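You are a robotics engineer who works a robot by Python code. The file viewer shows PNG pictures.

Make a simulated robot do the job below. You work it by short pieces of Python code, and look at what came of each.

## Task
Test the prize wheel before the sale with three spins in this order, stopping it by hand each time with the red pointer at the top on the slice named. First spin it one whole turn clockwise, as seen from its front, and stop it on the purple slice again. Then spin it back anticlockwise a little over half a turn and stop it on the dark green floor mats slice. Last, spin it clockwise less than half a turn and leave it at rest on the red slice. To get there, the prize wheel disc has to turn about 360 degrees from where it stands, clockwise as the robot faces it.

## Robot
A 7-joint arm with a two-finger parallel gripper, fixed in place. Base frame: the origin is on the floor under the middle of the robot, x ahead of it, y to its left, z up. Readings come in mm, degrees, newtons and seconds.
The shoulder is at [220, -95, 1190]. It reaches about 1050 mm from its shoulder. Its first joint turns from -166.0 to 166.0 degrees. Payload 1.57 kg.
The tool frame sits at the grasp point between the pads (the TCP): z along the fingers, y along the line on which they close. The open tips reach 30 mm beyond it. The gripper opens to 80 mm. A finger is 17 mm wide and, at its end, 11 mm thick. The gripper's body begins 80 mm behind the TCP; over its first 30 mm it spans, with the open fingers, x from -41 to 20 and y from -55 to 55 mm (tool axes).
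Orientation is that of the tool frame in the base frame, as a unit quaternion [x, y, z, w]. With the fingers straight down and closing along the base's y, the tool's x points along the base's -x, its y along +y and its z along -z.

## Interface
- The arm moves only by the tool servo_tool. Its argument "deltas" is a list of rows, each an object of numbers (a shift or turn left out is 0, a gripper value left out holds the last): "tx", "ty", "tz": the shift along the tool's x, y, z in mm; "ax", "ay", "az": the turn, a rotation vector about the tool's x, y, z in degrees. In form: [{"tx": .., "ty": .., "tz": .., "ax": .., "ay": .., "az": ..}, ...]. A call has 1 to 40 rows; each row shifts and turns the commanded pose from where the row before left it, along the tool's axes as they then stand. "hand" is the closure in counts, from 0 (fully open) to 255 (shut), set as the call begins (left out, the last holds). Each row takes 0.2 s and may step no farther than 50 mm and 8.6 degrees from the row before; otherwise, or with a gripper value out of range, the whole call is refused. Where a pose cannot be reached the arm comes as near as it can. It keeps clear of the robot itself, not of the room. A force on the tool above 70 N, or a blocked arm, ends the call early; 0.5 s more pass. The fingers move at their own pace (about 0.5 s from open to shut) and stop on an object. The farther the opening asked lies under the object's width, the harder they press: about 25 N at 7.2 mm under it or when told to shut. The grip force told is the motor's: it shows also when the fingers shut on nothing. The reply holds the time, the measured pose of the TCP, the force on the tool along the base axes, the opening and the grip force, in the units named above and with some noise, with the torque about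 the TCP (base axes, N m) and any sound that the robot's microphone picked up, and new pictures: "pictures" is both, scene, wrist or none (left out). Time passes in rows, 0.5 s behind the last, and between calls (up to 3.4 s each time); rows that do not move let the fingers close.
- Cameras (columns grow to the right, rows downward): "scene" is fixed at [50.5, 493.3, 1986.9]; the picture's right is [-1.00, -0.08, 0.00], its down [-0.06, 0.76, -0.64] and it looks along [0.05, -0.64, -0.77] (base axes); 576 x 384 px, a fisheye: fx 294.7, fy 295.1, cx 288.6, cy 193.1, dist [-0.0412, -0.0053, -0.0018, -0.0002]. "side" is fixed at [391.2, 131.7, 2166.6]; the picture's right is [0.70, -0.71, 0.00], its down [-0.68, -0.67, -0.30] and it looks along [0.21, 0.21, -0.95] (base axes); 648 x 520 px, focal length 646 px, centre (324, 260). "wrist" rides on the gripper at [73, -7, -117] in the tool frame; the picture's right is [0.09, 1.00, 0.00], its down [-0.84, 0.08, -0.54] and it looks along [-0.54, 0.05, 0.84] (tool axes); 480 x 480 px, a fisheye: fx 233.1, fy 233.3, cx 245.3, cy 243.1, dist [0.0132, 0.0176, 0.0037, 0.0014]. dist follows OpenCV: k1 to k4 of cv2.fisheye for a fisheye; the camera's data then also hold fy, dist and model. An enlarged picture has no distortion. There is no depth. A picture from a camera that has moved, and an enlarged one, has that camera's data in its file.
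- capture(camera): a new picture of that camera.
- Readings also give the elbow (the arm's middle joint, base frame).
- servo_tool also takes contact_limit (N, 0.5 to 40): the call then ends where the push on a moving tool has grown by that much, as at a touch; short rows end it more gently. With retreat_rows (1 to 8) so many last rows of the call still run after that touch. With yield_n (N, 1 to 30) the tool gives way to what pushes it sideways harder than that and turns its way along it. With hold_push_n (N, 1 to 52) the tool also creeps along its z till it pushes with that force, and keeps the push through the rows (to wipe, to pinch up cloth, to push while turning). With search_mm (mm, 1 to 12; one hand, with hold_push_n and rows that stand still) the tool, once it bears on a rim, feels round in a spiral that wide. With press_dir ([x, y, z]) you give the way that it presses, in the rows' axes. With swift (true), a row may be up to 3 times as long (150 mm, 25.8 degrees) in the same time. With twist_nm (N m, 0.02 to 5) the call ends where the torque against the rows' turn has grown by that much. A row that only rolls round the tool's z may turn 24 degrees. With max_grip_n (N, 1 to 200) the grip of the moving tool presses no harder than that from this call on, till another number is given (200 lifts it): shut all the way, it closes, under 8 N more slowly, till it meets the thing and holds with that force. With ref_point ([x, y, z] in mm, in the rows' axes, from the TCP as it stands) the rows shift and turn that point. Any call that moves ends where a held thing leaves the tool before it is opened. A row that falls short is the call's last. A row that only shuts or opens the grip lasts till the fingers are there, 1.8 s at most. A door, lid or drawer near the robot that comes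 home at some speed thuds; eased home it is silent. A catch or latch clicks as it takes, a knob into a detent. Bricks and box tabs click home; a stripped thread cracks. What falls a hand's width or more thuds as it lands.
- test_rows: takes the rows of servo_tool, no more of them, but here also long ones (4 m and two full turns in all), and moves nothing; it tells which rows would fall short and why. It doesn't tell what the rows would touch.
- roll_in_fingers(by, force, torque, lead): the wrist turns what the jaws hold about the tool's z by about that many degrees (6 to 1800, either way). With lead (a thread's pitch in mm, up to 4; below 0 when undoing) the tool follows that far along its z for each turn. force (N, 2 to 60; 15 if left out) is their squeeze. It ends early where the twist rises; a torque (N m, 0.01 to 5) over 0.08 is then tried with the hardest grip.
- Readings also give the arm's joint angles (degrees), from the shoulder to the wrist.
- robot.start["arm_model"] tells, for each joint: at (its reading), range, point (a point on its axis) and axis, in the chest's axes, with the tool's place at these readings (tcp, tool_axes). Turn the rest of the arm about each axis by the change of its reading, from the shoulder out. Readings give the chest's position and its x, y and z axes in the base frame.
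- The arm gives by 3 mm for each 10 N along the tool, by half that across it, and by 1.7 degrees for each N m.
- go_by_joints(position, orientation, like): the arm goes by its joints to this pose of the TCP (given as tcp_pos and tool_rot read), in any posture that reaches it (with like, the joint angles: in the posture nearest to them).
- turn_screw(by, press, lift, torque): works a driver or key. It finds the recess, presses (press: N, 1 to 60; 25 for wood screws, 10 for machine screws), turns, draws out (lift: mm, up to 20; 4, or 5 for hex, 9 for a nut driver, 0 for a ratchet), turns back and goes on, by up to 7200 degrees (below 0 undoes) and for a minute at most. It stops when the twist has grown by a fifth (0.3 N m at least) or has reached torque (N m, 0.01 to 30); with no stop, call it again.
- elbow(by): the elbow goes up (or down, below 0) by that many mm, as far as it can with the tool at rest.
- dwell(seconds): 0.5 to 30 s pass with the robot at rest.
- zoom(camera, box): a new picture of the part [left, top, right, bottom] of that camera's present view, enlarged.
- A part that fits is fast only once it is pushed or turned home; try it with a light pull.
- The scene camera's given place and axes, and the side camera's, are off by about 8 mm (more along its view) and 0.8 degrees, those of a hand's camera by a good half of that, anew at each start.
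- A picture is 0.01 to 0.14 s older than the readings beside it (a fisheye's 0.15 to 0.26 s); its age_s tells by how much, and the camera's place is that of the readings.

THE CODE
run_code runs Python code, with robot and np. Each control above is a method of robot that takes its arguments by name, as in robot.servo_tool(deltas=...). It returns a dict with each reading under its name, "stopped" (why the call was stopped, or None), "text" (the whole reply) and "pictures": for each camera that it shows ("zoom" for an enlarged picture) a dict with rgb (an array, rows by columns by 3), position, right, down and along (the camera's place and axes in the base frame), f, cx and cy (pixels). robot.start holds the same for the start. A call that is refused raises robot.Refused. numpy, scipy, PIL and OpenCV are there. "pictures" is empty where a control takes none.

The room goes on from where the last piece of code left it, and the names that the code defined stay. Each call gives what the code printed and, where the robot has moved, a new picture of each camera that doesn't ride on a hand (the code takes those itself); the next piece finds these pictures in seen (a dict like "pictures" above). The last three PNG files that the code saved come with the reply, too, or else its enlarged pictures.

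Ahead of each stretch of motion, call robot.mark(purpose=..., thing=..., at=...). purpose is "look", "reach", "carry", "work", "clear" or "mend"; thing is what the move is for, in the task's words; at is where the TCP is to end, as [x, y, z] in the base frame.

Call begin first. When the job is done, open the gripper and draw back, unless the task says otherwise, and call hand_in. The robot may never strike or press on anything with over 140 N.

Request:
begin()

```text
The code runs in /workdir/runs/start0.
clock: 0.0
tcp_pos: [235.0, 294.3, 1592.0]
tool_rot: [0.0, 1.0, 0.0, 0.0]
force: [0.6, -0.7, -0.2]
torque: [-0.02, -0.02, 0.0]
width: 79.9
grasp_force: 0.0
joint angles: [-85.8, 1.8, 2.2, 64.1, -63.1, 151.4, 24.9]
elbow: [223.1, -43.1, 1626.1]
chest position: [221.2, -0.8, 1189.5]
chest axes: [[1.0, -0.0002, -0.0006], [0.0002, 1.0, 0.0], [0.0006, 0.0, 1.0]]
at 0 s; pictures: scene, side
```

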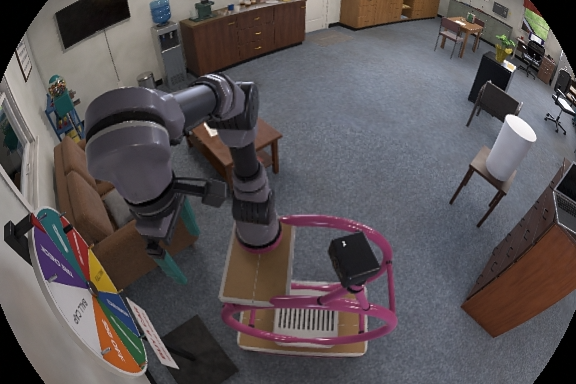

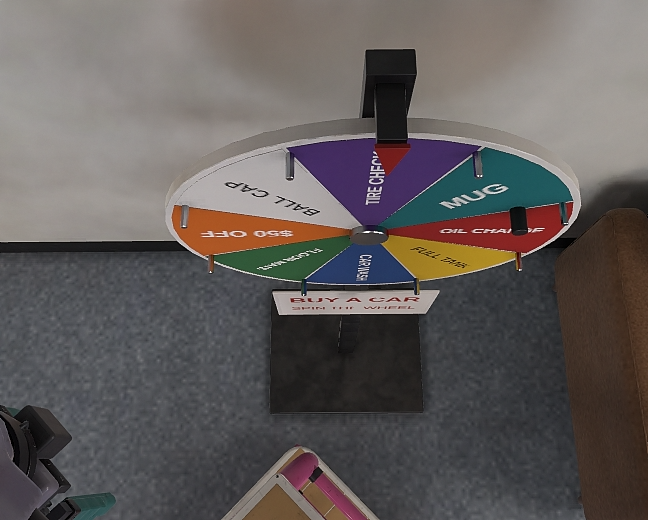

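```python
from PIL import Image
import json
print(robot.start.keys())
print(robot.start['arm_model'])
for k,v in robot.start['pictures'].items():
    print(k,{a:b for a,b in v.items() if a!='rgb'})
z=robot.zoom(camera='side',box=[150,30,600,330])
print(z.keys())
p=z['pictures']['zoom'];print({a:b for a,b in p.items() if a!='rgb'},p['rgb'].shape)
Z1=p
Image.fromarray(p['rgb']).save('a.png')
z=robot.zoom(camera='scene',box=[0,190,200,384])
p=z['pictures']['zoom'];print({a:b for a,b in p.items() if a!='rgb'},p['rgb'].shape)
Z2=p
Image.fromarray(p['rgb']).save('b.png')
z=robot.capture(camera='wrist')
p=z['pictures']['wrist'];print({a:b for a,b in p.items() if a!='rgb'},p['rgb'].shape)
W0=p
Image.fromarray(p['rgb']).save('c.png')
```

```text
dict_keys(['stopped', 'text', 'clock', 'tcp_pos', 'tool_rot', 'force', 'torque', 'width', 'grasp_force', 'joint angles', 'elbow', 'chest position', 'chest axes', 'pictures', 'arm_model'])
{'at': [-85.77, 1.84, 2.17, 64.06, -63.11, 151.44, 24.89], 'range': [[-164.0, 164.0], [-84.0, 118.0], [-147.0, 147.0], [2.0, 147.0], [-164.0, 164.0], [-164.0, 164.0], [-172.0, 172.0]], 'point': [[-0.6, -95.0, -149.4], [-0.7, -95.0, 0.6], [-0.5, -90.9, 130.9], [1.5, -40.6, 433.7], [5.0, 55.3, 521.1], [13.7, 294.4, 628.1], [13.7, 294.4, 558.1]], 'axis': [[0.0006, 0.0, -1.0], [-0.9973, 0.0738, -0.0006], [0.0018, 0.032, 0.9995], [-0.9993, 0.0361, 0.0006], [0.0332, 0.9122, 0.4084], [-0.3639, 0.7856, -0.5004], [0.0007, 0.0, -1.0]], 'slides': [False, False, False, False, False, False, False], 'tcp': [13.8, 294.4, 403.1], 'tool_axes': [[-1.0, 0.0003, -0.0007], [0.0002, 1.0, 0.0], [0.0007, 0.0, -1.0]]}
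scene {'position': array([  50.5,  493.3, 1986.9]), 'right': array([-0.997, -0.077,  0.   ]), 'down': array([-0.059 ,  0.7637, -0.6429]), 'along': array([ 0.0495, -0.641 , -0.7659]), 'f': 294.7, 'cx': 288.6, 'cy': 193.1, 'fy': 295.1, 'dist': array([-0.0412, -0.0053, -0.0018, -0.0002]), 'model': 'fisheye', 'age_s': 0.231}
wrist {'position': array([ 163.7,  286.3, 1708.7]), 'right': array([-9.030e-02,  9.959e-01,  9.000e-04]), 'down': array([0.8379, 0.0755, 0.5405]), 'along': array([ 0.5383,  0.0496, -0.8414]), 'f': 233.1, 'cx': 245.3, 'cy': 243.1, 'fy': 233.3, 'dist': array([0.0132, 0.0176, 0.0037, 0.0014]), 'model': 'fisheye', 'age_s': 0.187}
side {'position': array([ 391.2,  131.7, 2166.6]), 'right': array([ 0.704 , -0.7102,  0.    ]), 'down': array([-0.6778, -0.6718, -0.2988]), 'along': array([ 0.2122,  0.2103, -0.9543]), 'f': 645.5, 'cx': 324.0, 'cy': 260.0, 'age_s': 0.078}
dict_keys(['stopped', 'text', '1.44 times; it has an f, cx and cy of its own', 'pictures'])
{'position': array([ 391.2,  131.7, 2166.6]), 'right': array([ 0.704 , -0.7102,  0.    ]), 'down': array([-0.6778, -0.6718, -0.2988]), 'along': array([ 0.2122,  0.2103, -0.9543]), 'f': 929.5, 'cx': 250.6, 'cy': 374.4, 'age_s': 0.078} (520, 648, 3)
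{'position': array([  50.5,  493.3, 1986.9]), 'right': array([-0.997, -0.077,  0.   ]), 'down': array([-0.059 ,  0.7637, -0.6429]), 'along': array([ 0.0495, -0.641 , -0.7659]), 'f': 266.3, 'cx': 571.0, 'cy': 4.6, 'age_s': 0.231} (576, 576, 3)
{'position': array([ 163.7,  286.3, 1708.7]), 'right': array([-9.030e-02,  9.959e-01,  9.000e-04]), 'down': array([0.8379, 0.0755, 0.5405]), 'along': array([ 0.5383,  0.0496, -0.8414]), 'f': 233.1, 'cx': 245.3, 'cy': 243.1, 'fy': 233.3, 'dist': array([0.0132, 0.0176, 0.0037, 0.0014]), 'model': 'fisheye', 'age_s': 0.187} (480, 480, 3)
at 0 s; pictures: a.png, b.png, c.png
```

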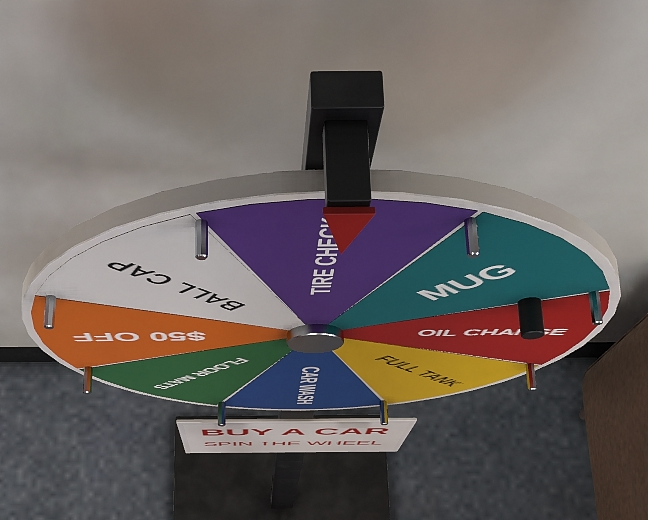

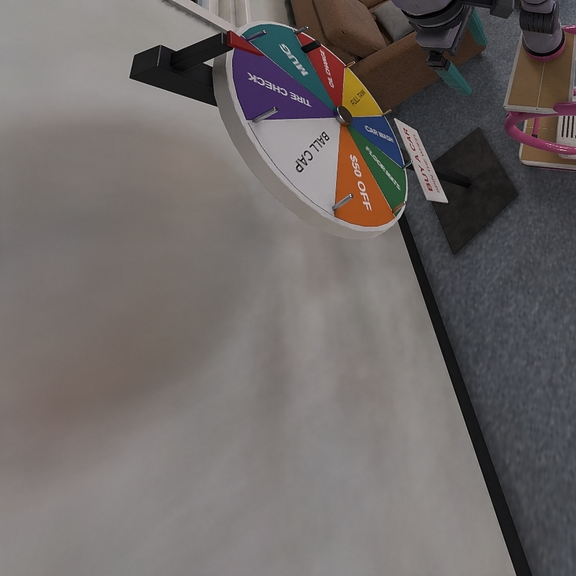

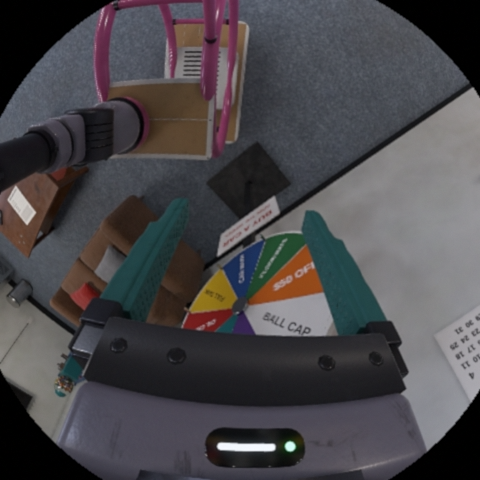

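```python
def zm(cam,box,name=None):
    z=robot.zoom(camera=cam,box=box)
    p=z['pictures']['zoom']
    print(cam,box,{a:b for a,b in p.items() if a in('f','cx','cy')},p['rgb'].shape)
    if name: Image.fromarray(p['rgb']).resize((p['rgb'].shape[1]*2,p['rgb'].shape[0]*2),Image.LANCZOS).save(name)
    return p
SA=zm('side',[155,110,395,302],'a.png')
SB=zm('side',[345,110,585,302],'b.png')
SC=zm('scene',[22,200,132,310],'c.png')
```

```text
side [155, 110, 395, 302] {'f': 1742.9, 'cx': 456.3, 'cy': 405.8} (520, 648, 3)
side [345, 110, 585, 302] {'f': 1742.9, 'cx': -56.7, 'cy': 405.8} (520, 648, 3)
scene [22, 200, 132, 310] {'f': 589.5, 'cx': 927.5, 'cy': 77.0} (576, 576, 3)
at 0 s; pictures: a.png, b.png, c.png
```

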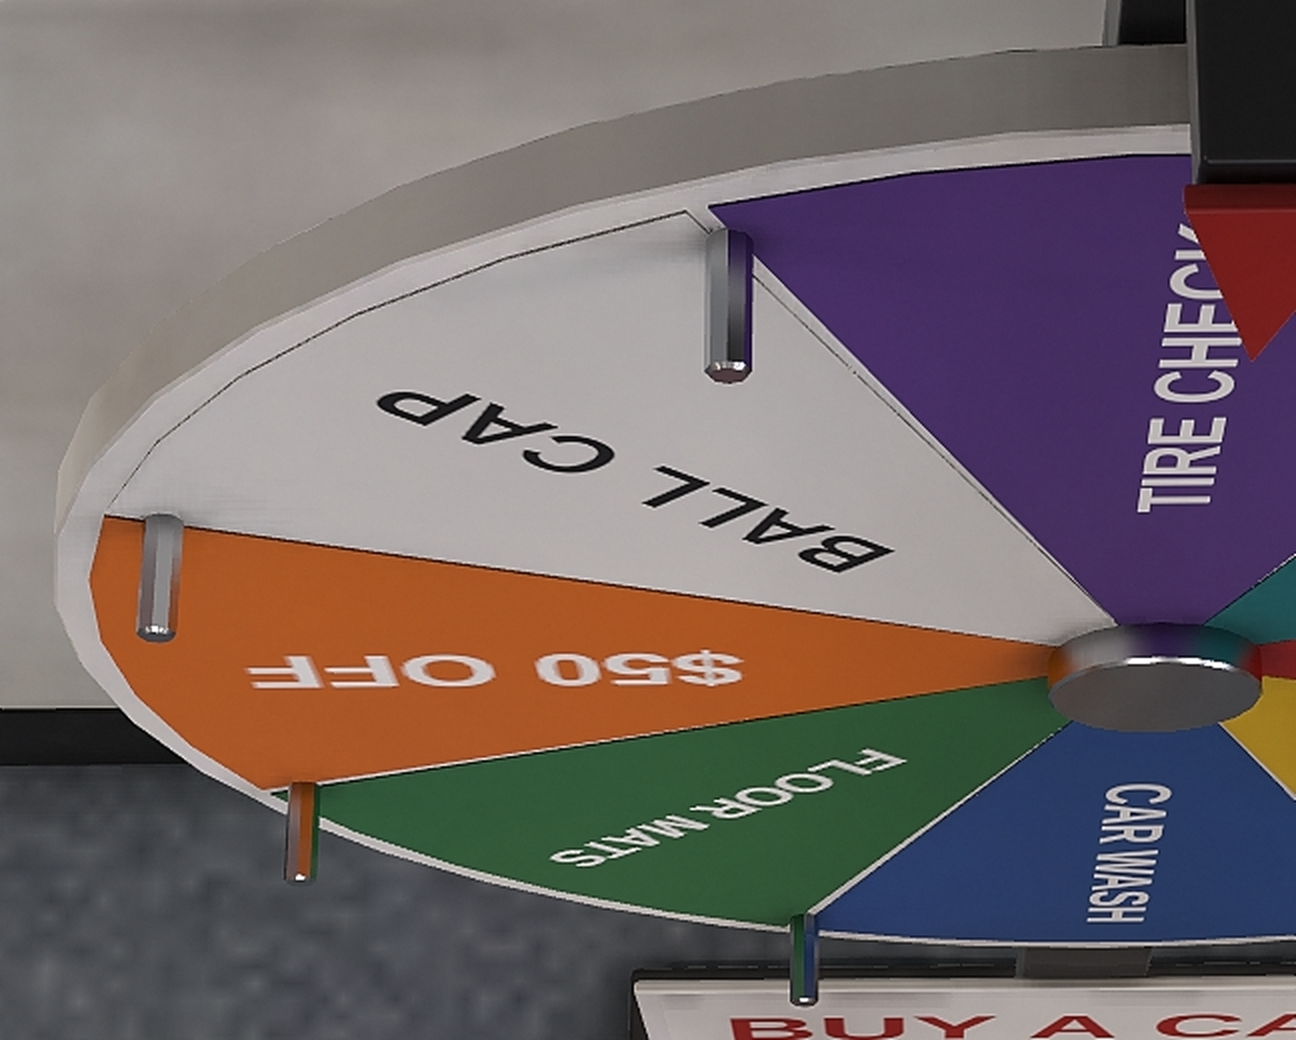

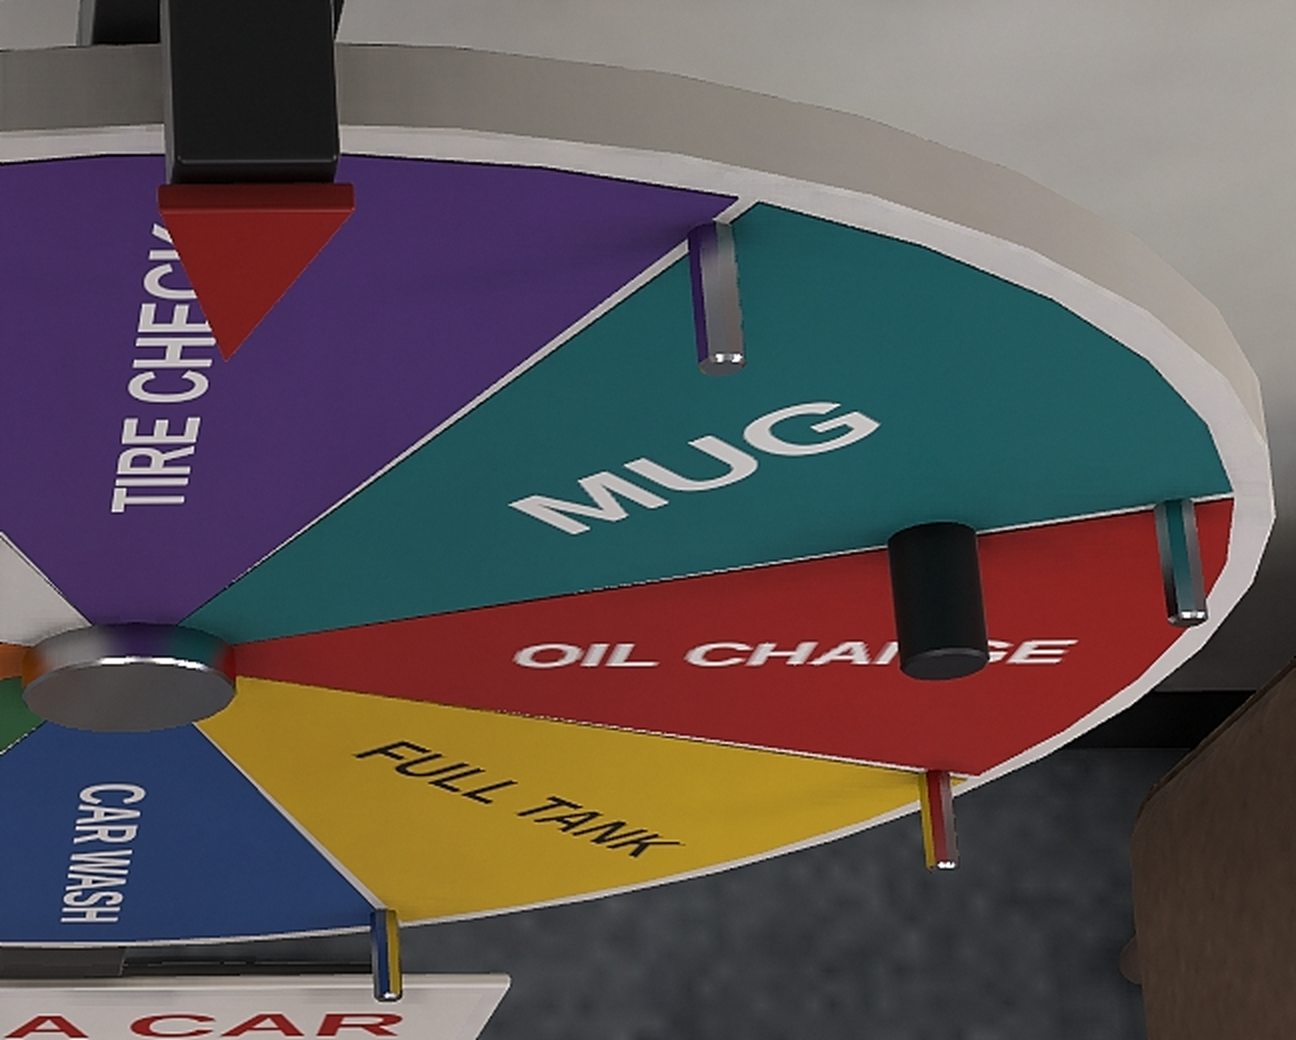

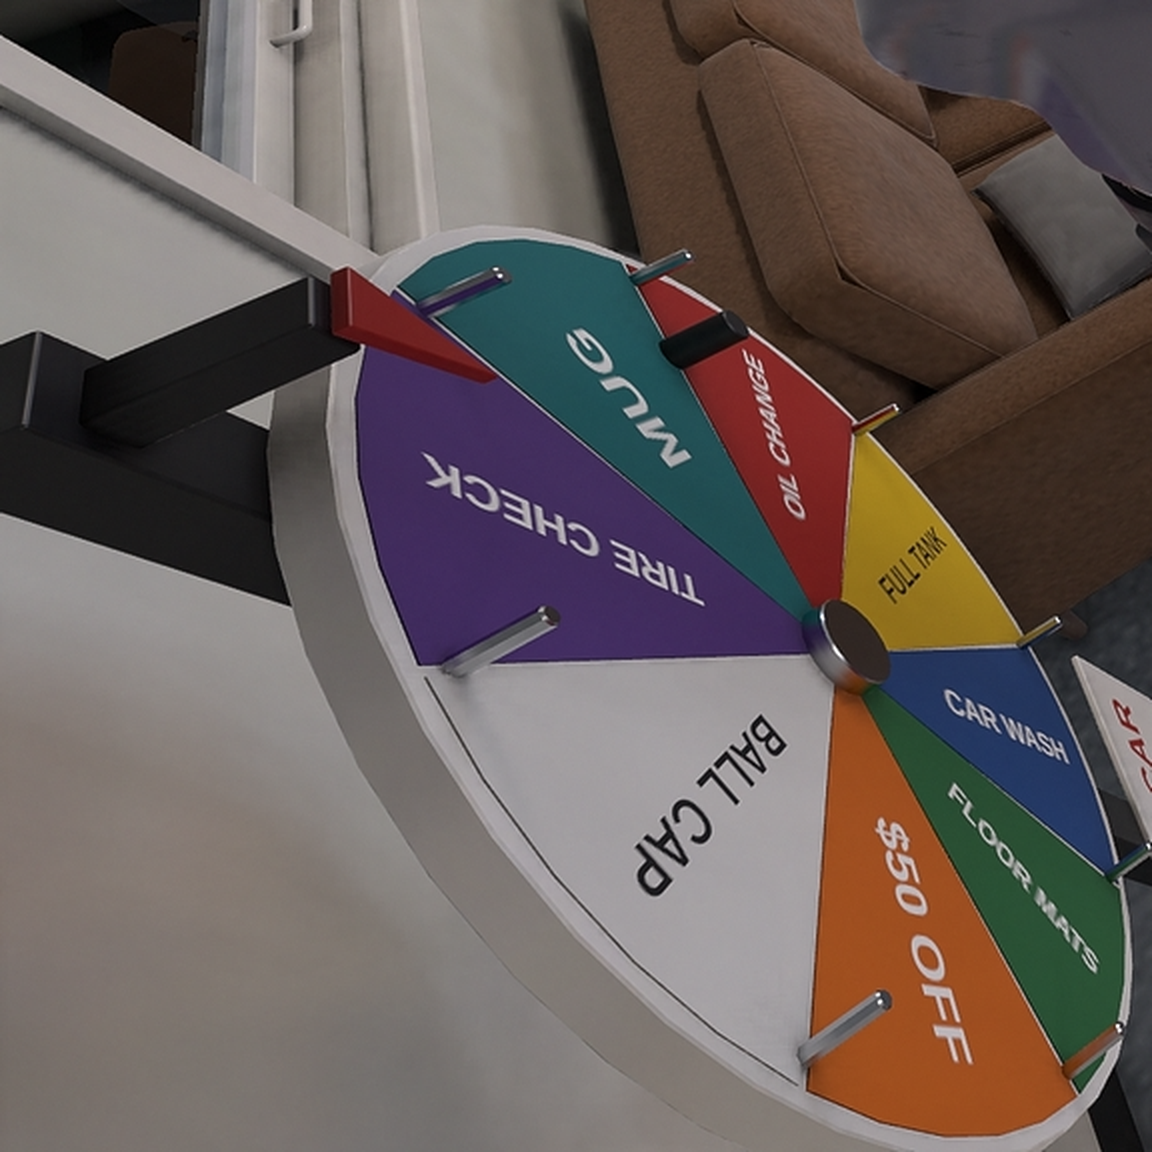

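```python
from scipy.optimize import least_squares
from scipy.spatial.transform import Rotation as Rot
def ray(p,u,v,s=2):
    u=(u+0.5)/s-0.5; v=(v+0.5)/s-0.5
    d=p['along']+p['right']*(u-p['cx'])/p['f']+p['down']*(v-p['cy'])/p['f']
    return p['position'],d/np.linalg.norm(d)
def tri(rs):
    A=np.zeros((3,3));b=np.zeros(3)
    for o,d in rs:
        M=np.eye(3)-np.outer(d,d);A+=M;b+=M@o
    X=np.linalg.solve(A,b)
    return X,[round(float(np.linalg.norm(np.cross(X-o,d))),1) for o,d in rs]
# peg index k: angle 22.5+45k cw from top
tipsS={7:(SA,729,371),6:(SA,156,633),5:(SA,299,877),4:(SA,804,1000),0:(SB,723,364),1:(SB,1188,619),2:(SB,942,864),3:(SB,388,995)}
baseS={7:(SA,729,241),6:(SA,164,523),5:(SA,305,787),4:(SA,805,917),0:(SB,711,234),1:(SB,1175,507),2:(SB,934,775),3:(SB,385,912)}
tipsC={7:(SC,549,617),6:(SC,883,1000),5:(SC,1120,1028),0:(SC,502,275),1:(SC,687,256),2:(SC,896,409),3:(SC,1058,623)}
baseC={7:(SC,452,667),6:(SC,806,1055),5:(SC,1069,1070),0:(SC,421,308),1:(SC,636,279),2:(SC,857,429),3:(SC,1021,643)}
for k in tipsC:
    print(k,tri([ray(*tipsS[k]),ray(*tipsC[k])]),tri([ray(*baseS[k]),ray(*baseC[k])]))
print('hub',tri([ray(SB,129,695),ray(SC,856,642)]))
print('knob top',tri([ray(SB,945,664),ray(SC,735,326)]))
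print('knob base',tri([ray(SB,932,540),ray(SC,674,354)]))
print('pointer tip',tri([ray(SB,227,360),ray(SC,497,378)]))
WZ=zm('wrist',[170,210,340,380],'c.png')
```

```text
7 (array([ 579.4554485 ,  372.01883057, 1509.19096984]), [1.8, 1.8]) (array([ 599.8803935 ,  392.92275243, 1510.6286946 ]), [2.1, 2.1])
6 (array([ 473.33259641,  476.62792398, 1359.14142412]), [2.0, 2.0]) (array([ 494.17652484,  497.20217881, 1359.2275277 ]), [2.1, 2.1])
5 (array([ 471.85147849,  474.19729217, 1151.36814277]), [1.2, 1.2]) (array([ 492.55957717,  494.80893446, 1149.20471595]), [1.0, 1.0])
0 (array([ 725.84076477,  222.59249831, 1513.39198647]), [1.0, 1.0]) (array([ 746.03856086,  243.70224823, 1514.84062304]), [1.5, 1.5])
1 (array([ 827.92887305,  117.13058269, 1368.16657244]), [0.5, 0.5]) (array([ 847.89322398,  137.08374458, 1368.56844037]), [0.5, 0.5])
2 (array([ 826.55293343,  115.77463429, 1159.85996248]), [0.8, 0.8]) (array([ 845.72149866,  135.09565229, 1160.93014149]), [1.4, 1.4])
3 (array([ 723.72759131,  219.0312921 , 1005.31898637]), [0.1, 0.1]) (array([ 742.68754773,  238.50191258, 1010.32114628]), [1.1, 1.1])
hub (array([ 664.96562515,  309.04896987, 1257.64715222]), [0.8, 0.8])
knob top (array([ 787.90827929,  152.25218067, 1345.49038517]), [0.3, 0.3])
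knob base (array([ 810.1991902 ,  175.5034838 , 1347.19986639]), [0.1, 0.1])
pointer tip (array([ 643.65775677,  288.44010071, 1542.20278191]), [1.4, 1.4])
wrist [170, 210, 340, 380] {'f': 557.2, 'cx': 209.8, 'cy': 86.7} (480, 480, 3)
at 0 s; pictures: c.png
```

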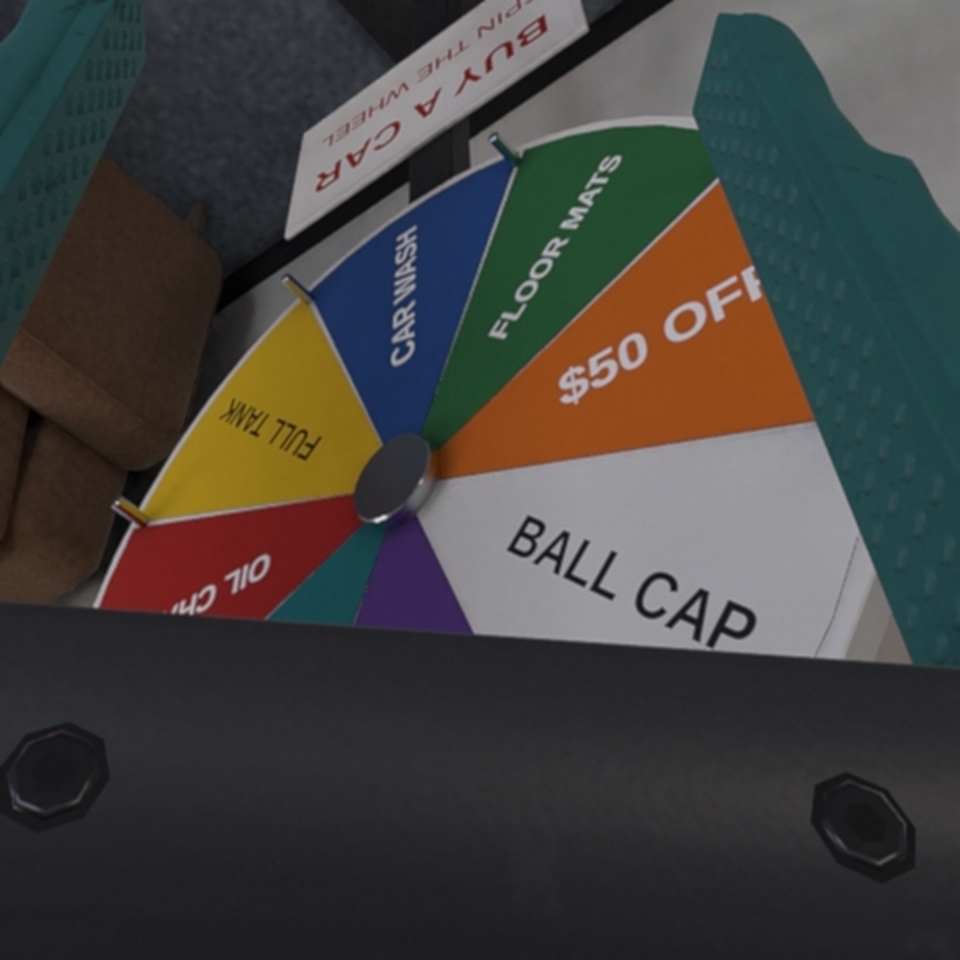

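```python
obs=[] # (camname, pic, u,v, feature)
for k,(p,u,v) in tipsS.items(): obs.append(('side',p,u,v,('tip',k)))
for k,(p,u,v) in baseS.items(): obs.append(('side',p,u,v,('base',k)))
for k,(p,u,v) in tipsC.items(): obs.append(('scene',p,u,v,('tip',k)))
for k,(p,u,v) in baseC.items(): obs.append(('scene',p,u,v,('base',k)))
obs+= [('side',SB,129,695,('hub',0)),('scene',SC,856,642,('hub',0)),('wrist',WZ,393,478,('hub',0)),
 ('side',SB,945,664,('ktop',0)),('scene',SC,735,326,('ktop',0)),('side',SB,932,540,('kbase',0)),('scene',SC,674,354,('kbase',0)),
 ('side',SB,227,360,('ptr',0)),('scene',SC,497,378,('ptr',0)),
 ('wrist',WZ,494,139,('tip',4)),('wrist',WZ,287,281,('tip',3)),('wrist',WZ,117,505,('tip',2)),
 ('wrist',WZ,517,161,('base',4)),('wrist',WZ,309,300,('base',3)),('wrist',WZ,144,522,('base',2))]
def frame(yaw,tilt=0):
    a=np.array([np.cos(yaw)*np.cos(tilt),np.sin(yaw)*np.cos(tilt),np.sin(tilt)]) # into the wheel
    r=np.array([np.sin(yaw),-np.cos(yaw),0]); up=np.cross(r,a)
    return a,r,up
names=['Cx','Cy','Cz','yaw','th0','Rp','hp','hh','Rk','hk','thk','Rptr','hptr','tilt']
def feat(x,f,rot=0):
    C=x[:3];a,r,up=frame(np.radians(x[3]),np.radians(x[13]))
    def P(R,th,h): th=np.radians(th);return C+R*(np.sin(th)*r+np.cos(th)*up)-h*a
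    t,k=f[:2]
    if t=='tip':return P(x[5],x[4]+22.5+45*k+rot,x[6])
    if t=='base':return P(x[5],x[4]+22.5+45*k+rot,0)
    if t=='hub':return P(0,0,x[7])
    if t=='ktop':return P(x[8],x[4]+x[10]+rot,x[9])
    if t=='kbase':return P(x[8],x[4]+x[10]+rot,0)
    if t=='ptr':return P(x[11],0,x[12])
ci={'side':14,'scene':20,'wrist':26}
def proj(p,X,e=np.zeros(6),s=2):
    Rm=np.array([p['right'],p['down'],p['along']])
    q=Rot.from_rotvec(np.radians(e[3:])).apply(Rm@(X-p['position'])-e[:3])
    u=p['f']*q[0]/q[2]+p['cx'];v=p['f']*q[1]/q[2]+p['cy']
    return np.array([(u+0.5)*s-0.5,(v+0.5)*s-0.5])
def res(x):
    r=[]
    for c,p,u,v,f in obs:
        r+=list((proj(p,feat(x,f),x[ci[c]:ci[c]+6])-[u,v])/(2.5 if 'base' in f[0] else 1.5))
    for c,i in ci.items():
        k=0.55 if c=='wrist' else 1
        r+=list(x[i:i+3]/(np.array([5,5,8])*k))+list(x[i+3:i+6]/(0.5*k))
    r.append(x[13]/0.1)
    return np.array(r)
x0=np.r_[670,315,1260,45,0,270,30,10,215,33,67.5,280,38,0,np.zeros(18)]
s=least_squares(res,x0);X=s.x
sd=np.sqrt(np.diag(np.linalg.inv(s.jac.T@s.jac)))
for n,a,b in zip(names,X,sd):print(n,round(a,2),round(b,2))
print(X[14:].reshape(3,6).round(2),np.sqrt(np.mean(s.fun**2)))
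print('knob',feat(X,('ktop',0)),'dia',89/2/SB['f']*np.dot(feat(X,('ktop',0))-SB['position'],SB['along']))
print('peg dia',46/2/SB['f']*np.dot(feat(X,('tip',0))-SB['position'],SB['along']))
```

```text
Cx 681.49 6.43
Cy 323.01 3.24
Cz 1246.82 7.9
yaw 44.66 0.24
th0 0.07 0.08
Rp 278.64 3.3
hp 29.76 0.42
hh 10.04 0.43
Rk 219.55 2.62
hk 33.8 0.68
thk 67.11 0.32
Rptr 288.38 3.56
hptr 42.81 0.79
tilt -0.01 0.09
[[-0.72 -1.28 -2.58 -0.42 -0.04 -0.52]
 [-0.96  0.65  2.76  0.74  0.13 -0.09]
 [-0.28 -0.32 -0.44 -0.07  0.13  0.25]] 0.5577619336743148
knob [ 799.71235804  155.33170366 1331.98037362] dia 22.675967795345567
peg dia 9.568852220872008
at 0 s; pictures: none, as the robot has not moved
```

```python
def setgeo(X):
    global C,A,Rr,UP,RK,TH0
    C=X[:3].copy();A,Rr,UP=frame(np.radians(X[3]));RK=X[8];TH0=X[4]+67.5
setgeo(X)
def rad(th): th=np.radians(th);return np.sin(th)*Rr+np.cos(th)*UP
def pose(th,phi,h,R=None):
    R=RK if R is None else R
    x=rad(phi);return C+R*rad(th)-h*A, Rot.from_matrix(np.c_[x,np.cross(A,x),A])
def rows_from(p0,R0,poses):
    rows=[]
    for p,R in poses:
        t=R0.inv().apply(p-p0);w=np.degrees((R0.inv()*R).as_rotvec())
        rows.append(dict(zip(['tx','ty','tz','ax','ay','az'],[float(v) for v in np.r_[t,w]])))
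        p0,R0=p,R
    return rows
st=robot.start
p0=np.array(st['tcp_pos']);R0=Rot.from_quat(st['tool_rot'])
for ph0 in (TH0+30,TH0+210):
    ps=[pose(TH0,ph0,130),pose(TH0,ph0,38)]
    for i in range(1,25): ps.append(pose(TH0+15*i,ph0+12.5*i,38))
    t=robot.test_rows(deltas=rows_from(p0,R0,ps))
    print(ph0,t)
```

```text
97.569233744164 {'stopped': None, 'text': 'every row is in reach', 'every row is in reach': '', 'pictures': {}}
277.56923374416397 {'stopped': None, 'text': 'would fall short: row 22, 23, 24, 25, 26 (row 22: joint 3, 5 at its end (1 is at the shoulder); short by 50.0 mm and 10.0 degrees; another posture of the arm reaches the last pose)', 'would fall short': 'row 22, 23, 24, 25, 26 (row 22: joint 3, 5 at its end (1 is at the shoulder); short by 50.0 mm and 10.0 degrees; another posture of the arm reaches the last pose)', 'pictures': {}}
at 0 s; pictures: scene, side
```

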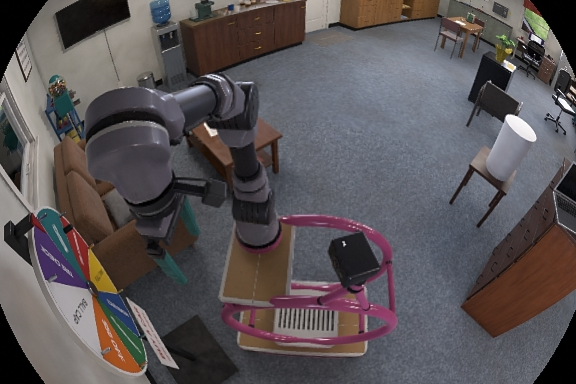

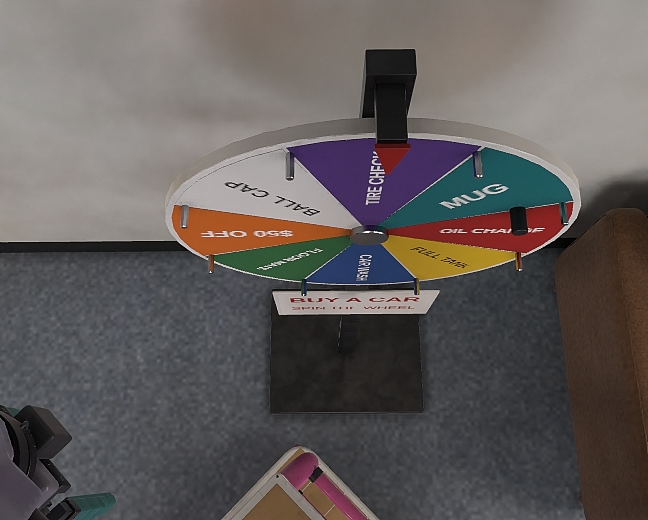

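```python
for off,tot in ((-30,360),(-15,360),(0,360),(15,360),(30,360),(10,340),(20,320),(40,280)):
    ph0=TH0+off
    ps=[pose(TH0,ph0,130),pose(TH0,ph0,38)]
    for i in range(1,37): ps.append(pose(TH0+10*i,ph0+tot/36*i,38))
    t=robot.test_rows(deltas=rows_from(p0,R0,ps))
    print(off,tot,t['text'])
am=st['arm_model'];CH=np.array(st['chest position']);CA=np.array(st['chest axes'])
q_at=np.array(am['at']);PT=np.array(am['point']);AX=np.array(am['axis']);AX/=np.linalg.norm(AX,axis=1)[:,None];RG=np.array(am['range'])
def fk(q):
    R=np.eye(3);t=np.zeros(3);pts=[];axs=[]
    for i in range(7):
        pts.append(R@PT[i]+t);axs.append(R@AX[i])
        Ri=Rot.from_rotvec(AX[i]*np.radians(q[i]-q_at[i])).as_matrix()
        t=t+R@(PT[i]-Ri@PT[i]);R=R@Ri
    p=R@np.array(am['tcp'])+t
    return CA.T@p+CH,Rot.from_matrix(CA.T@R@np.array(am['tool_axes']).T),np.array(pts)@CA+CH,np.array(axs)@CA
def ik(q,p,R):
    q=q.copy()
    for it in range(30):
        pp,RR,pts,axs=fk(q)
        e=np.r_[(p-pp)/300,(R*RR.inv()).as_rotvec()]
        if np.linalg.norm(e)<1e-5:break
        J=np.r_[np.cross(axs,pp-pts).T/300,axs.T]
        q+=np.degrees(J.T@np.linalg.solve(J@J.T+1e-4*np.eye(6),e))
    return q
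from scipy.spatial.transform import Slerp
q=q_at.copy();ph0=TH0+20
p1,R1=pose(TH0,ph0,130);sl=Slerp([0,1],Rot.concatenate([R0,R1]))
print('turn',np.degrees((R0.inv()*R1).magnitude()),np.linalg.norm(p1-p0))
for i,u in enumerate(np.linspace(0,1,21)):
    q=ik(q,p0+(p1-p0)*u,sl(u))
    if i%2==0:print(round(u,2),q.round(0),fk(q)[2][3].round(0),fk(q)[2][5].round(0),((C-fk(q)[2][[3,5]])@A).round(0))
for i in range(1,37):
    q=ik(q,*pose(TH0+10*i,ph0+320/36*i,38))
    if i%3==0:print(i*10,q.round(0),fk(q)[2][3].round(0),((C-fk(q)[2][[3,5]])@A).round(0))
```

```text
-30 360 would fall short: row 31, 32, 33, 34, 35, 36, 37, 38 (row 31: joint 3, 5 at its end (1 is at the shoulder); short by 16.0 mm and 4.0 degrees; another posture of the arm reaches the last pose)
-15 360 would fall short: row 1, 3, 4, 5, 6, 7, 8, 9, 10, 11, 12, 13, 14, 15, 16, 17, 18, 19, 20, 21, 22, 23, 24, 25, 26, 27, 28, 29, 30, 31, 32, 33, 34, 35, 36, 37, 38 (row 1: joint 5 at its end (1 is at the shoulder); short by 66.0 mm and 20.0 degrees; another posture of the arm reaches the last pose)
0 360 would fall short: row 3, 4, 5, 6, 7, 8, 9, 10, 11, 12, 13, 14, 15, 16, 17, 18, 19, 20, 21, 22, 23, 24, 25, 26, 27, 28, 29, 30, 31, 32, 33, 34, 35, 36, 37, 38 (row 3: joint 2, 5 at its end (1 is at the shoulder); short by 21.0 mm and 5.0 degrees; another posture of the arm reaches the last pose)
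15 360 would fall short: row 6, 7, 8, 9, 10, 11, 12, 13, 14, 15, 16, 17, 18, 19, 20, 21, 22, 23, 24, 25, 26, 27, 28, 29, 30, 31, 32, 33, 34, 35, 36, 37, 38 (row 6: joint 2, 5 at its end (1 is at the shoulder); short by 21.0 mm and 5.0 degrees; another posture of the arm reaches the last pose)
30 360 every row is in reach
10 340 would fall short: row 3, 4, 5, 6, 7, 8, 9, 10, 11, 12, 13, 14, 15, 16, 17, 18, 19, 20, 21, 22, 23, 24, 25, 26, 27, 28, 29, 30, 31, 32, 33, 34, 35, 36, 37, 38 (row 3: joint 2, 5 at its end (1 is at the shoulder); short by 20.0 mm and 5.0 degrees; another posture of the arm reaches the last pose)
20 320 every row is in reach
40 280 every row is in reach
turn 150.02462973673843 598.2342312559623
0.0 [-86.   2.   2.  64. -63. 151.  25.] [ 223.  -41. 1623.] [ 235.  294. 1817.] [582. 338.]
0.1 [-85.  -1.   1.  73. -69. 144.  15.] [ 222.  -64. 1625.] [ 244.  287. 1787.] [599. 336.]
0.2 [-84.  -5.   1.  83. -71. 132.  11.] [ 220.  -94. 1627.] [ 253.  273. 1749.] [621. 340.]
0.3 [-84.  -9.  -1.  94. -72. 117.   9.] [ 218. -127. 1625.] [ 264.  249. 1703.] [646. 349.]
0.4 [-84. -14.  -4. 106. -75. 101.   9.] [ 216. -163. 1621.] [ 281.  218. 1652.] [673. 359.]
0.5 [-84. -19.  -8. 117. -81.  85.  11.] [ 215. -197. 1615.] [ 304.  179. 1597.] [698. 369.]
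0.6 [-82. -23. -13. 128. -91.  67.  15.] [ 213. -227. 1606.] [ 337.  134. 1540.] [720. 378.]
0.7 [ -80.  -25.  -22.  137. -110.   50.   26.] [ 209. -242. 1601.] [ 380.   85. 1482.] [733. 382.]
0.8 [ -82.  -24.  -39.  142. -149.   40.   48.] [ 227. -245. 1600.] [ 434.   33. 1427.] [723. 380.]
0.9 [ -99.  -27.  -69.  143. -191.   43.   61.] [ 287. -269. 1585.] [ 498.  -20. 1376.] [696. 372.]
1.0 [-113.  -40.  -89.  137. -219.   42.   58.] [ 366. -337. 1523.] [ 572.  -71. 1331.] [688. 355.]
30 [-136.  -58. -107.  128. -218.   49.   63.] [ 518. -328. 1409.] [574. 263.]
60 [-141.  -77. -111.  131. -221.   58.   67.] [ 575. -336. 1273.] [539. 263.]
90 [-148.  -95. -112.  133. -225.   70.   72.] [ 605. -294. 1136.] [488. 263.]
120 [-159. -111. -107.  135. -229.   84.   76.] [ 609. -205. 1022.] [423. 263.]
150 [-175. -122.  -93.  135. -233.   99.   80.] [590. -84. 958.] [352. 263.]
180 [-194. -123.  -74.  133. -235.  114.   87.] [571.  33. 964.] [283. 263.]
210 [-206. -116.  -56.  131. -234.  125.   97.] [ 565.  110. 1017.] [233. 263.]
240 [-211. -111.  -38.  128. -229.  131.  109.] [ 566.  141. 1067.] [210. 263.]
270 [-213. -108.  -20.  126. -223.  132.  120.] [ 570.  146. 1090.] [204. 263.]
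300 [-214. -110.   -2.  125. -218.  132.  131.] [ 570.  142. 1082.] [207. 263.]
330 [-217. -114.   17.  124. -212.  129.  142.] [ 557.  142. 1048.] [215. 263.]
360 [-224. -120.   36.  126. -206.  125.  155.] [520. 158. 999.] [231. 263.]
at 0 s; pictures: scene, side
```

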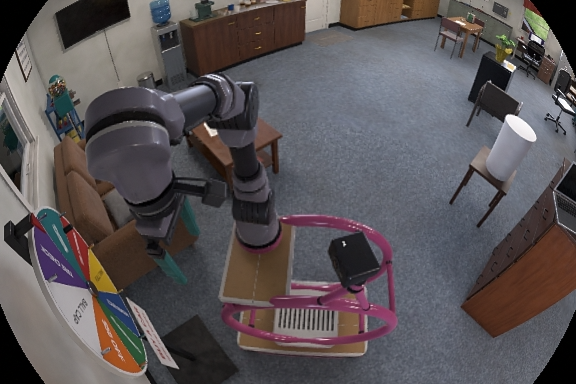

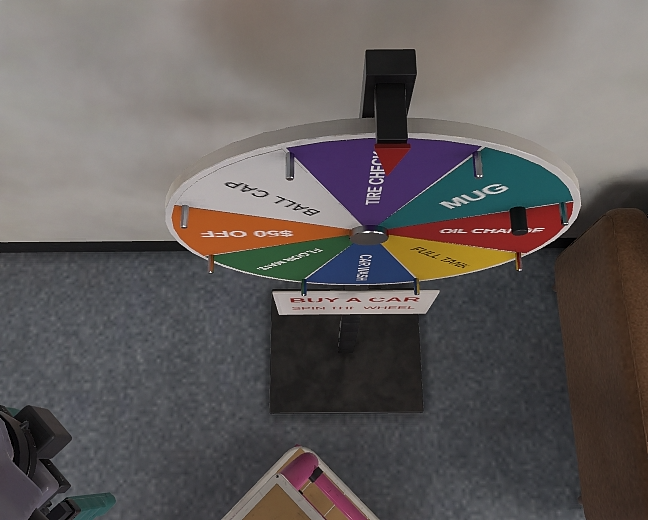

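```python
SH=fk(q_at)[2][1]
def swivel(q):
    pts=fk(q)[2];w=pts[5]-SH;w/=np.linalg.norm(w);e=pts[3]-SH
    u=np.array([0,0,1.])-w*w[2];u/=np.linalg.norm(u);v=np.cross(w,u)
    return np.degrees(np.arctan2(e@v,e@u))   # + = elbow to the right
def ik_sw(q,p,R,sw):
    def f(q):
        pp,RR,_,_=fk(q)
        return np.r_[(p-pp)/5,np.degrees((R*RR.inv()).as_rotvec()),swivel(q)-sw]
    s=least_squares(f,q,method='lm');return s.x,s.cost
np.set_printoptions(suppress=True,linewidth=150)
for br in (1,-1):
  for sw in (-50,0,50):
    q=np.array([-30,-10,0,120,-160 if br>0 else 0,60*br,0.])
    print('branch',br,'sw',sw)
    for d in range(0,361,15):
        q,c=ik_sw(q,*pose(TH0+d,TH0+d,38),sw)
        if d==0:q=(q+180)%360-180
        if d%45==0:print('  ',d,q.round(0),round(c,3))
```

```text
branch 1 sw -50
   0 [106. -47.  95. 126. 114. 104.  98.] 0.0
   45 [118. -59. 117. 129. 120. 122. 121.] 0.0
   90 [107. -70. 131. 133. 141. 124. 161.] 0.0
   135 [ 81. -70. 131. 135. 173.  98. 219.] 0.0
   180 [ 58. -58. 116. 133. 185.  67. 270.] 0.0
   225 [ 44. -46.  92. 130. 173.  45. 323.] 0.0
   270 [ 47. -41.  72. 126. 137.  48. 390.] 0.0
   315 [ 75. -41.  74. 124. 117.  77. 433.] 0.0
   360 [106. -47.  95. 126. 114. 104. 458.] 0.0
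branch 1 sw 0
   0 [-12.  15.   0. 126. 122.  67.  73.] 0.0
   45 [-12.  35.   0. 129. 119.  92.  94.] 0.0
   90 [-28.  51.   0. 133. 125. 115. 118.] 0.0
   135 [-54.  51.   0. 135. 149. 118. 164.] 0.0
   180 [-71.  34.   0. 133. 179.  94. 214.] 0.0
   225 [-71.  12.   0. 130. 194.  66. 255.] 0.0
   270 [-54.  -3.  -0. 126. 186.  40. 314.] 0.0
   315 [-28.  -1.  -0. 124. 140.  43. 396.] 0.0
   360 [-12.  15.   0. 126. 122.  67. 433.] 0.0
branch 1 sw 50
   0 [-130.  -47.  -95.  126.  155.   39.   23.] 0.0
   45 [-142.  -59. -117.  129.  134.   59.   61.] 0.0
   90 [-163.  -70. -131.  133.  126.   89.   86.] 0.0
   135 [-189.  -70. -131.  135.  130.  117.  116.] 0.0
   180 [-200.  -58. -116.  133.  154.  118.  157.] 0.0
   225 [-186.  -46.  -92.  130.  181.   99.  200.] 0.0
   270 [-155.  -41.  -72.  126.  201.   69.  248.] 0.0
   315 [-131.  -41.  -74.  124.  194.   39.  312.] 0.0
   360 [-130.  -47.  -95.  126.  155.   39.  383.] 0.0
branch -1 sw -50
   0 [ -74.   47.  -85.  126.   -1. -104.  -17.] 0.0
   45 [ -62.   59.  -63.  129.   24. -122.   25.] 0.0
   90 [ -73.   70.  -49.  133.   48. -124.   67.] 0.0
   135 [-99.  70. -49. 135.  53. -98. 100.] 0.0
   180 [-122.   58.  -64.  133.   41.  -67.  127.] 0.0
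   225 [-136.   46.  -88.  130.   17.  -45.  167.] 0.0
   270 [-133.   41. -108.  126.  -18.  -48.  236.] 0.0
   315 [-105.   41. -106.  124.  -20.  -77.  297.] 0.0
   360 [ -74.   47.  -85.  126.   -1. -104.  343.] 0.0
branch -1 sw 0
   0 [-12.  15.   0. 126. -21. -67. -70.] 0.0
   45 [-12.  35.  -0. 129.  -6. -92. -32.] 0.0
   90 [ -28.   51.   -0.  133.   21. -115.   15.] 0.0
   135 [ -54.   51.   -0.  135.   49. -118.   63.] 0.0
   180 [-71.  34.  -0. 133.  55. -94.  90.] 0.0
   225 [-71.  12.   0. 130.  50. -66. 111.] 0.0
   270 [-54.  -3.  -0. 126.  27. -40. 154.] 0.0
   315 [-28.  -1.  -0. 124. -18. -43. 238.] 0.0
   360 [-12.  15.   0. 126. -21. -67. 290.] 0.0
branch -1 sw 50
   0 [  50.   47.   85.  126.   -5.  -39. -137.] 0.0
   45 [ 38.  59.  63. 129. -14. -59. -87.] 0.0
   90 [ 17.  70.  49. 133.  -2. -89. -42.] 0.0
   135 [  -9.   70.   49.  135.   29. -117.   15.] 0.0
   180 [ -20.   58.   64.  133.   54. -118.   57.] 0.0
   225 [ -6.  46.  88. 130.  61. -98.  81.] 0.0
   270 [ 25.  41. 108. 126.  58. -69. 105.] 0.0
   315 [ 50.  41. 106. 124.  34. -39. 152.] 0.0
   360 [ 50.  47.  85. 126.  -5. -39. 223.] 0.0
at 0 s; pictures: none, as the robot has not moved
```

```python
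def sim(sw,off0,off1,h0=150,verbose=True):
    q=np.array([-74,47,-85,126,-1,-104,-160.])
    qs,c=ik_sw(q,*pose(TH0,TH0+180+off0,h0),sw)
    print('sw',sw,'off',off0,off1,'pre',qs.round(0),round(c,3))
    pe=fk(qs)[0];dev=[];hs=[];zs=[]
    for u in np.linspace(0,1,41):
        p,R,pts,_=fk(q_at+(qs-q_at)*u)
        d=(pe-p0)/np.linalg.norm(pe-p0);dev.append(np.linalg.norm(np.cross(p-p0,d)));hs.append((C-p-R.apply([0,0,30]))@A);zs.append(p[2])
    print('   joint path: dev',round(max(dev)),'min h',round(min(hs)),'z',round(min(zs)),round(max(zs)),'end z',round(pe[2]))
    q=qs.copy()
    for h in np.linspace(h0,38,6):q=ik(q,*pose(TH0,TH0+180+off0,h))
    seq=list(range(0,361,15))+list(range(345,134,-15))+list(range(150,271,15))
    for d in seq:
        q=ik(q,*pose(TH0+d,TH0+d+180+off0+(off1-off0)*d/360,38))
        if verbose and d%45==0:print('   ',d,q.round(0),round(swivel(q)),((C-fk(q)[2][3])@A).round(0))
    return qs
sim(-50,35,0)
for sw in (-30,-40,-50,-60,-70):
    for h0 in (120,160,200): sim(sw,35,0,h0,False)
```

```text
sw -50 off 35 0 pre [ -75.   45.  -95.  139.    2. -125. -154.] 0.0
   joint path: dev 264 min h -94 z 1293 1593 end z 1331
    0 [ -74.   55.  -90.  126.    6. -110. -151.] -59 294.0
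    45 [ -57.   52.  -55.  129.   17. -117. -136.] -40 267.0
    90 [ -49.   55.  -23.  133.   33. -122. -116.] -20 246.0
    135 [ -51.   51.    3.  135.   48. -119.  -97.] 2 261.0
    180 [ -52.   36.   21.  133.   56. -101.  -80.] 12 343.0
    225 [-42.  14.  32. 130.  53. -70. -61.] 8 486.0
    270 [-26.  -3.  27. 126.  25. -39. -14.] -2 605.0
    315 [-22.  -1.   5. 124. -18. -43.  63.] 0 593.0
    360 [-13.  15.  -0. 126. -21. -67. 110.] 0 497.0
    315 [-26.  -1.   2. 124. -18. -43.  62.] 0 593.0
    270 [-32.  -3.  21. 126.  25. -39. -15.] -1 605.0
    225 [-42.  14.  32. 130.  53. -70. -61.] 8 486.0
    180 [ -51.   36.   23.  133.   56. -101.  -81.] 13 341.0
    135 [ -50.   51.    4.  135.   48. -119.  -98.] 4 260.0
    180 [ -51.   36.   23.  133.   56. -101.  -81.] 14 340.0
    225 [-40.  14.  35. 130.  53. -71. -62.] 8 483.0
    270 [-23.  -3.  29. 126.  24. -39. -14.] -2 605.0
sw -30 off 35 0 pre [ -73.   28.  -81.  136.  -13. -100. -180.] 0.0
   joint path: dev 219 min h -75 z 1324 1593 end z 1331
sw -30 off 35 0 pre [ -75.   27.  -88.  140.  -14. -106. -178.] 0.0
   joint path: dev 236 min h -62 z 1322 1593 end z 1331
sw -30 off 35 0 pre [ -77.   27.  -94.  144.  -16. -113. -175.] 0.0
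   joint path: dev 256 min h -51 z 1320 1593 end z 1331
sw -40 off 35 0 pre [ -75.   37.  -88.  136.   -7. -109. -169.] 0.0
   joint path: dev 235 min h -89 z 1310 1593 end z 1331
sw -40 off 35 0 pre [ -75.   36.  -92.  140.   -7. -116. -166.] 0.0
   joint path: dev 253 min h -78 z 1309 1593 end z 1331
sw -40 off 35 0 pre [ -75.   36.  -97.  144.   -7. -124. -162.] 0.0
   joint path: dev 274 min h -69 z 1310 1593 end z 1331
sw -50 off 35 0 pre [ -75.   46.  -92.  136.    1. -118. -156.] 0.0
   joint path: dev 250 min h -102 z 1293 1593 end z 1331
sw -50 off 35 0 pre [ -74.   45.  -96.  140.    2. -127. -153.] 0.0
   joint path: dev 270 min h -92 z 1293 1593 end z 1331
sw -50 off 35 0 pre [ -73.   45. -100.  144.    5. -137. -148.] 0.0
   joint path: dev 293 min h -85 z 1297 1593 end z 1331
sw -60 off 35 0 pre [ -74.   54.  -97.  136.   10. -128. -143.] 0.0
   joint path: dev 264 min h -113 z 1275 1593 end z 1331
sw -60 off 35 0 pre [ -73.   54. -100.  140.   14. -138. -137.] 0.0
   joint path: dev 286 min h -105 z 1277 1593 end z 1331
sw -60 off 35 0 pre [ -70.   54. -103.  144.   21. -152. -128.] 0.0
   joint path: dev 313 min h -103 z 1285 1593 end z 1331
sw -70 off 35 0 pre [ -73.   63. -101.  136.   21. -137. -129.] 0.0
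   joint path: dev 277 min h -121 z 1256 1593 end z 1331
sw -70 off 35 0 pre [ -71.   63. -103.  140.   29. -150. -120.] 0.0
   joint path: dev 303 min h -118 z 1261 1593 end z 1331
sw -70 off 35 0 pre [ -68.   62. -106.  144.   53. -180.  -93.] 0.041
   joint path: dev 346 min h -133 z 1289 1593 end z 1331
at 0 s; pictures: none, as the robot has not moved
```

```python
from scipy.optimize import minimize
OFF=38
qpre,c=ik_sw(np.array([-74,47,-85,126,-1,-104,-160.]),*pose(TH0,TH0+180+OFF,115),-48)
print(qpre.round(1))
TP=np.array([[0,50,30],[0,-50,30],[100,0,-100],[-41,0,-80]])
def pathinfo(qs,n=14):
    P=[];Rs=[];H=[];W=[]
    for a,b in zip(qs[:-1],qs[1:]):
        for u in np.linspace(0,1,n):
            p,R,pts,_=fk(a+(b-a)*u);P.append(p);Rs.append(R);H.append(((C-p-R.apply(TP))@A).min());W.append(pts[5])
    P=np.array(P);Rs=Rot.concatenate(Rs)
    return P,np.linalg.norm(np.diff(P,axis=0),axis=1).sum(),np.degrees((Rs[:-1].inv()*Rs[1:]).magnitude().sum()),np.array(H),Rs
def cost(v):
    P,L,ang,H,_=pathinfo([q_at,v,qpre],9)
    need=np.r_[np.full(9,140),np.linspace(140,80,9)]
    return L+1.5*ang+1.0*(np.linalg.norm(v-q_at)+np.linalg.norm(v-qpre))+0.5*np.sum(np.clip(need-H,0,None)**2)
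b=[(lo+6,hi-6) for lo,hi in RG]
r=minimize(cost,np.array([-70,-10,-20,135,-40,0,-60.]),bounds=b,method='L-BFGS-B',options=dict(maxiter=60,eps=1e-3))
qvia=r.x;print(qvia.round(1),r.fun)
P,L,ang,H,Rs=pathinfo([q_at,qvia,qpre],9);print(L,ang,np.linalg.norm(P[-1]-P[0]),np.degrees((Rs[0].inv()*Rs[-1]).magnitude()))
for p,h,R in zip(P,H,Rs):print(p.round(0),round(h),R.apply([0,0,1]).round(2),R.apply([1,0,0]).round(2))
```

```text
[ -75.1   43.9  -91.   135.3   -0.6 -115.7 -156.2]
[-81.1 -44.3 -54.9 141.  -38.  -11.1 -88.4] 1617.3238152820425
744.9560428834891 319.78438233685995 603.3826161578856 104.87159819048814
[ 235.  294. 1593.] 303 [ 0. -0. -1.] [-1.  0. -0.]
[ 333.  271. 1578.] 256 [ 0.21  0.06 -0.97] [-0.93 -0.3  -0.22]
[ 424.  241. 1566.] 222 [ 0.38  0.14 -0.91] [-0.72 -0.57 -0.39]
[ 502.  206. 1549.] 189 [ 0.51  0.22 -0.83] [-0.43 -0.77 -0.47]
[ 565.  169. 1526.] 155 [ 0.59  0.33 -0.74] [-0.1  -0.88 -0.47]
[ 610.  133. 1496.] 140 [ 0.64  0.44 -0.63] [ 0.22 -0.89 -0.4 ]
[ 634.  101. 1462.] 142 [ 0.66  0.56 -0.5 ] [ 0.49 -0.82 -0.28]
[ 638.   73. 1428.] 161 [ 0.66  0.67 -0.34] [ 0.68 -0.72 -0.11]
[ 623.   50. 1400.] 197 [ 0.65  0.75 -0.14] [ 0.76 -0.64  0.09]
[ 623.   50. 1400.] 197 [ 0.65  0.75 -0.14] [ 0.76 -0.64  0.09]
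[ 657.   60. 1389.] 167 [ 0.71  0.7  -0.12] [ 0.69 -0.64  0.33]
[ 688.   62. 1378.] 143 [ 0.76  0.64 -0.09] [ 0.56 -0.59  0.58]
[ 714.   61. 1370.] 124 [ 0.81  0.59 -0.05] [ 0.38 -0.46  0.8 ]
[ 734.   59. 1365.] 110 [0.83 0.56 0.  ] [ 0.17 -0.25  0.95]
[ 746.   60. 1362.] 100 [0.83 0.55 0.05] [-0.08  0.03  1.  ]
[ 751.   66. 1358.] 93 [0.81 0.58 0.07] [-0.31  0.32  0.89]
[ 749.   80. 1349.] 88 [0.77 0.64 0.06] [-0.52  0.57  0.64]
[ 742.   98. 1331.] 85 [0.71 0.7  0.  ] [-0.68  0.69  0.27]
at 0 s; pictures: none, as the robot has not moved
```

```python
def show(r):
    print({k:(np.round(v,2).tolist() if isinstance(v,(list,np.ndarray)) else v) for k,v in r.items() if k not in('pictures','text','chest position','chest axes')})
pv,Rv,_,_=fk(qvia)
ppre,Rpre=pose(TH0,TH0+180+OFF,115)
robot.mark(purpose='reach',thing='prize wheel knob',at=[float(v) for v in pose(TH0,0,38)[0]])
r=robot.go_by_joints(position=pv.tolist(),orientation=Rv.as_quat().tolist(),like=qvia.tolist())
show(r);RV=r
W1=robot.capture(camera='wrist')['pictures']['wrist']
Image.fromarray(W1['rgb']).resize((960,960),Image.LANCZOS).save('a.png')
```

```text
{'stopped': None, 'clock': 4.2, 'tcp_pos': [625.1, 47.5, 1398.3], 'tool_rot': [0.72, -0.23, 0.25, -0.6], 'force': [0.3, -0.1, 0.1], 'torque': [0.03, 0.0, 0.05], 'width': 79.9, 'grasp_force': 0.1, 'joint angles': [-80.8, -44.1, -55.1, 141.0, -40.7, -11.5, -85.6], 'elbow': [208.9, -382.2, 1519.6]}
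at 4 s; pictures: scene, side, a.png
```

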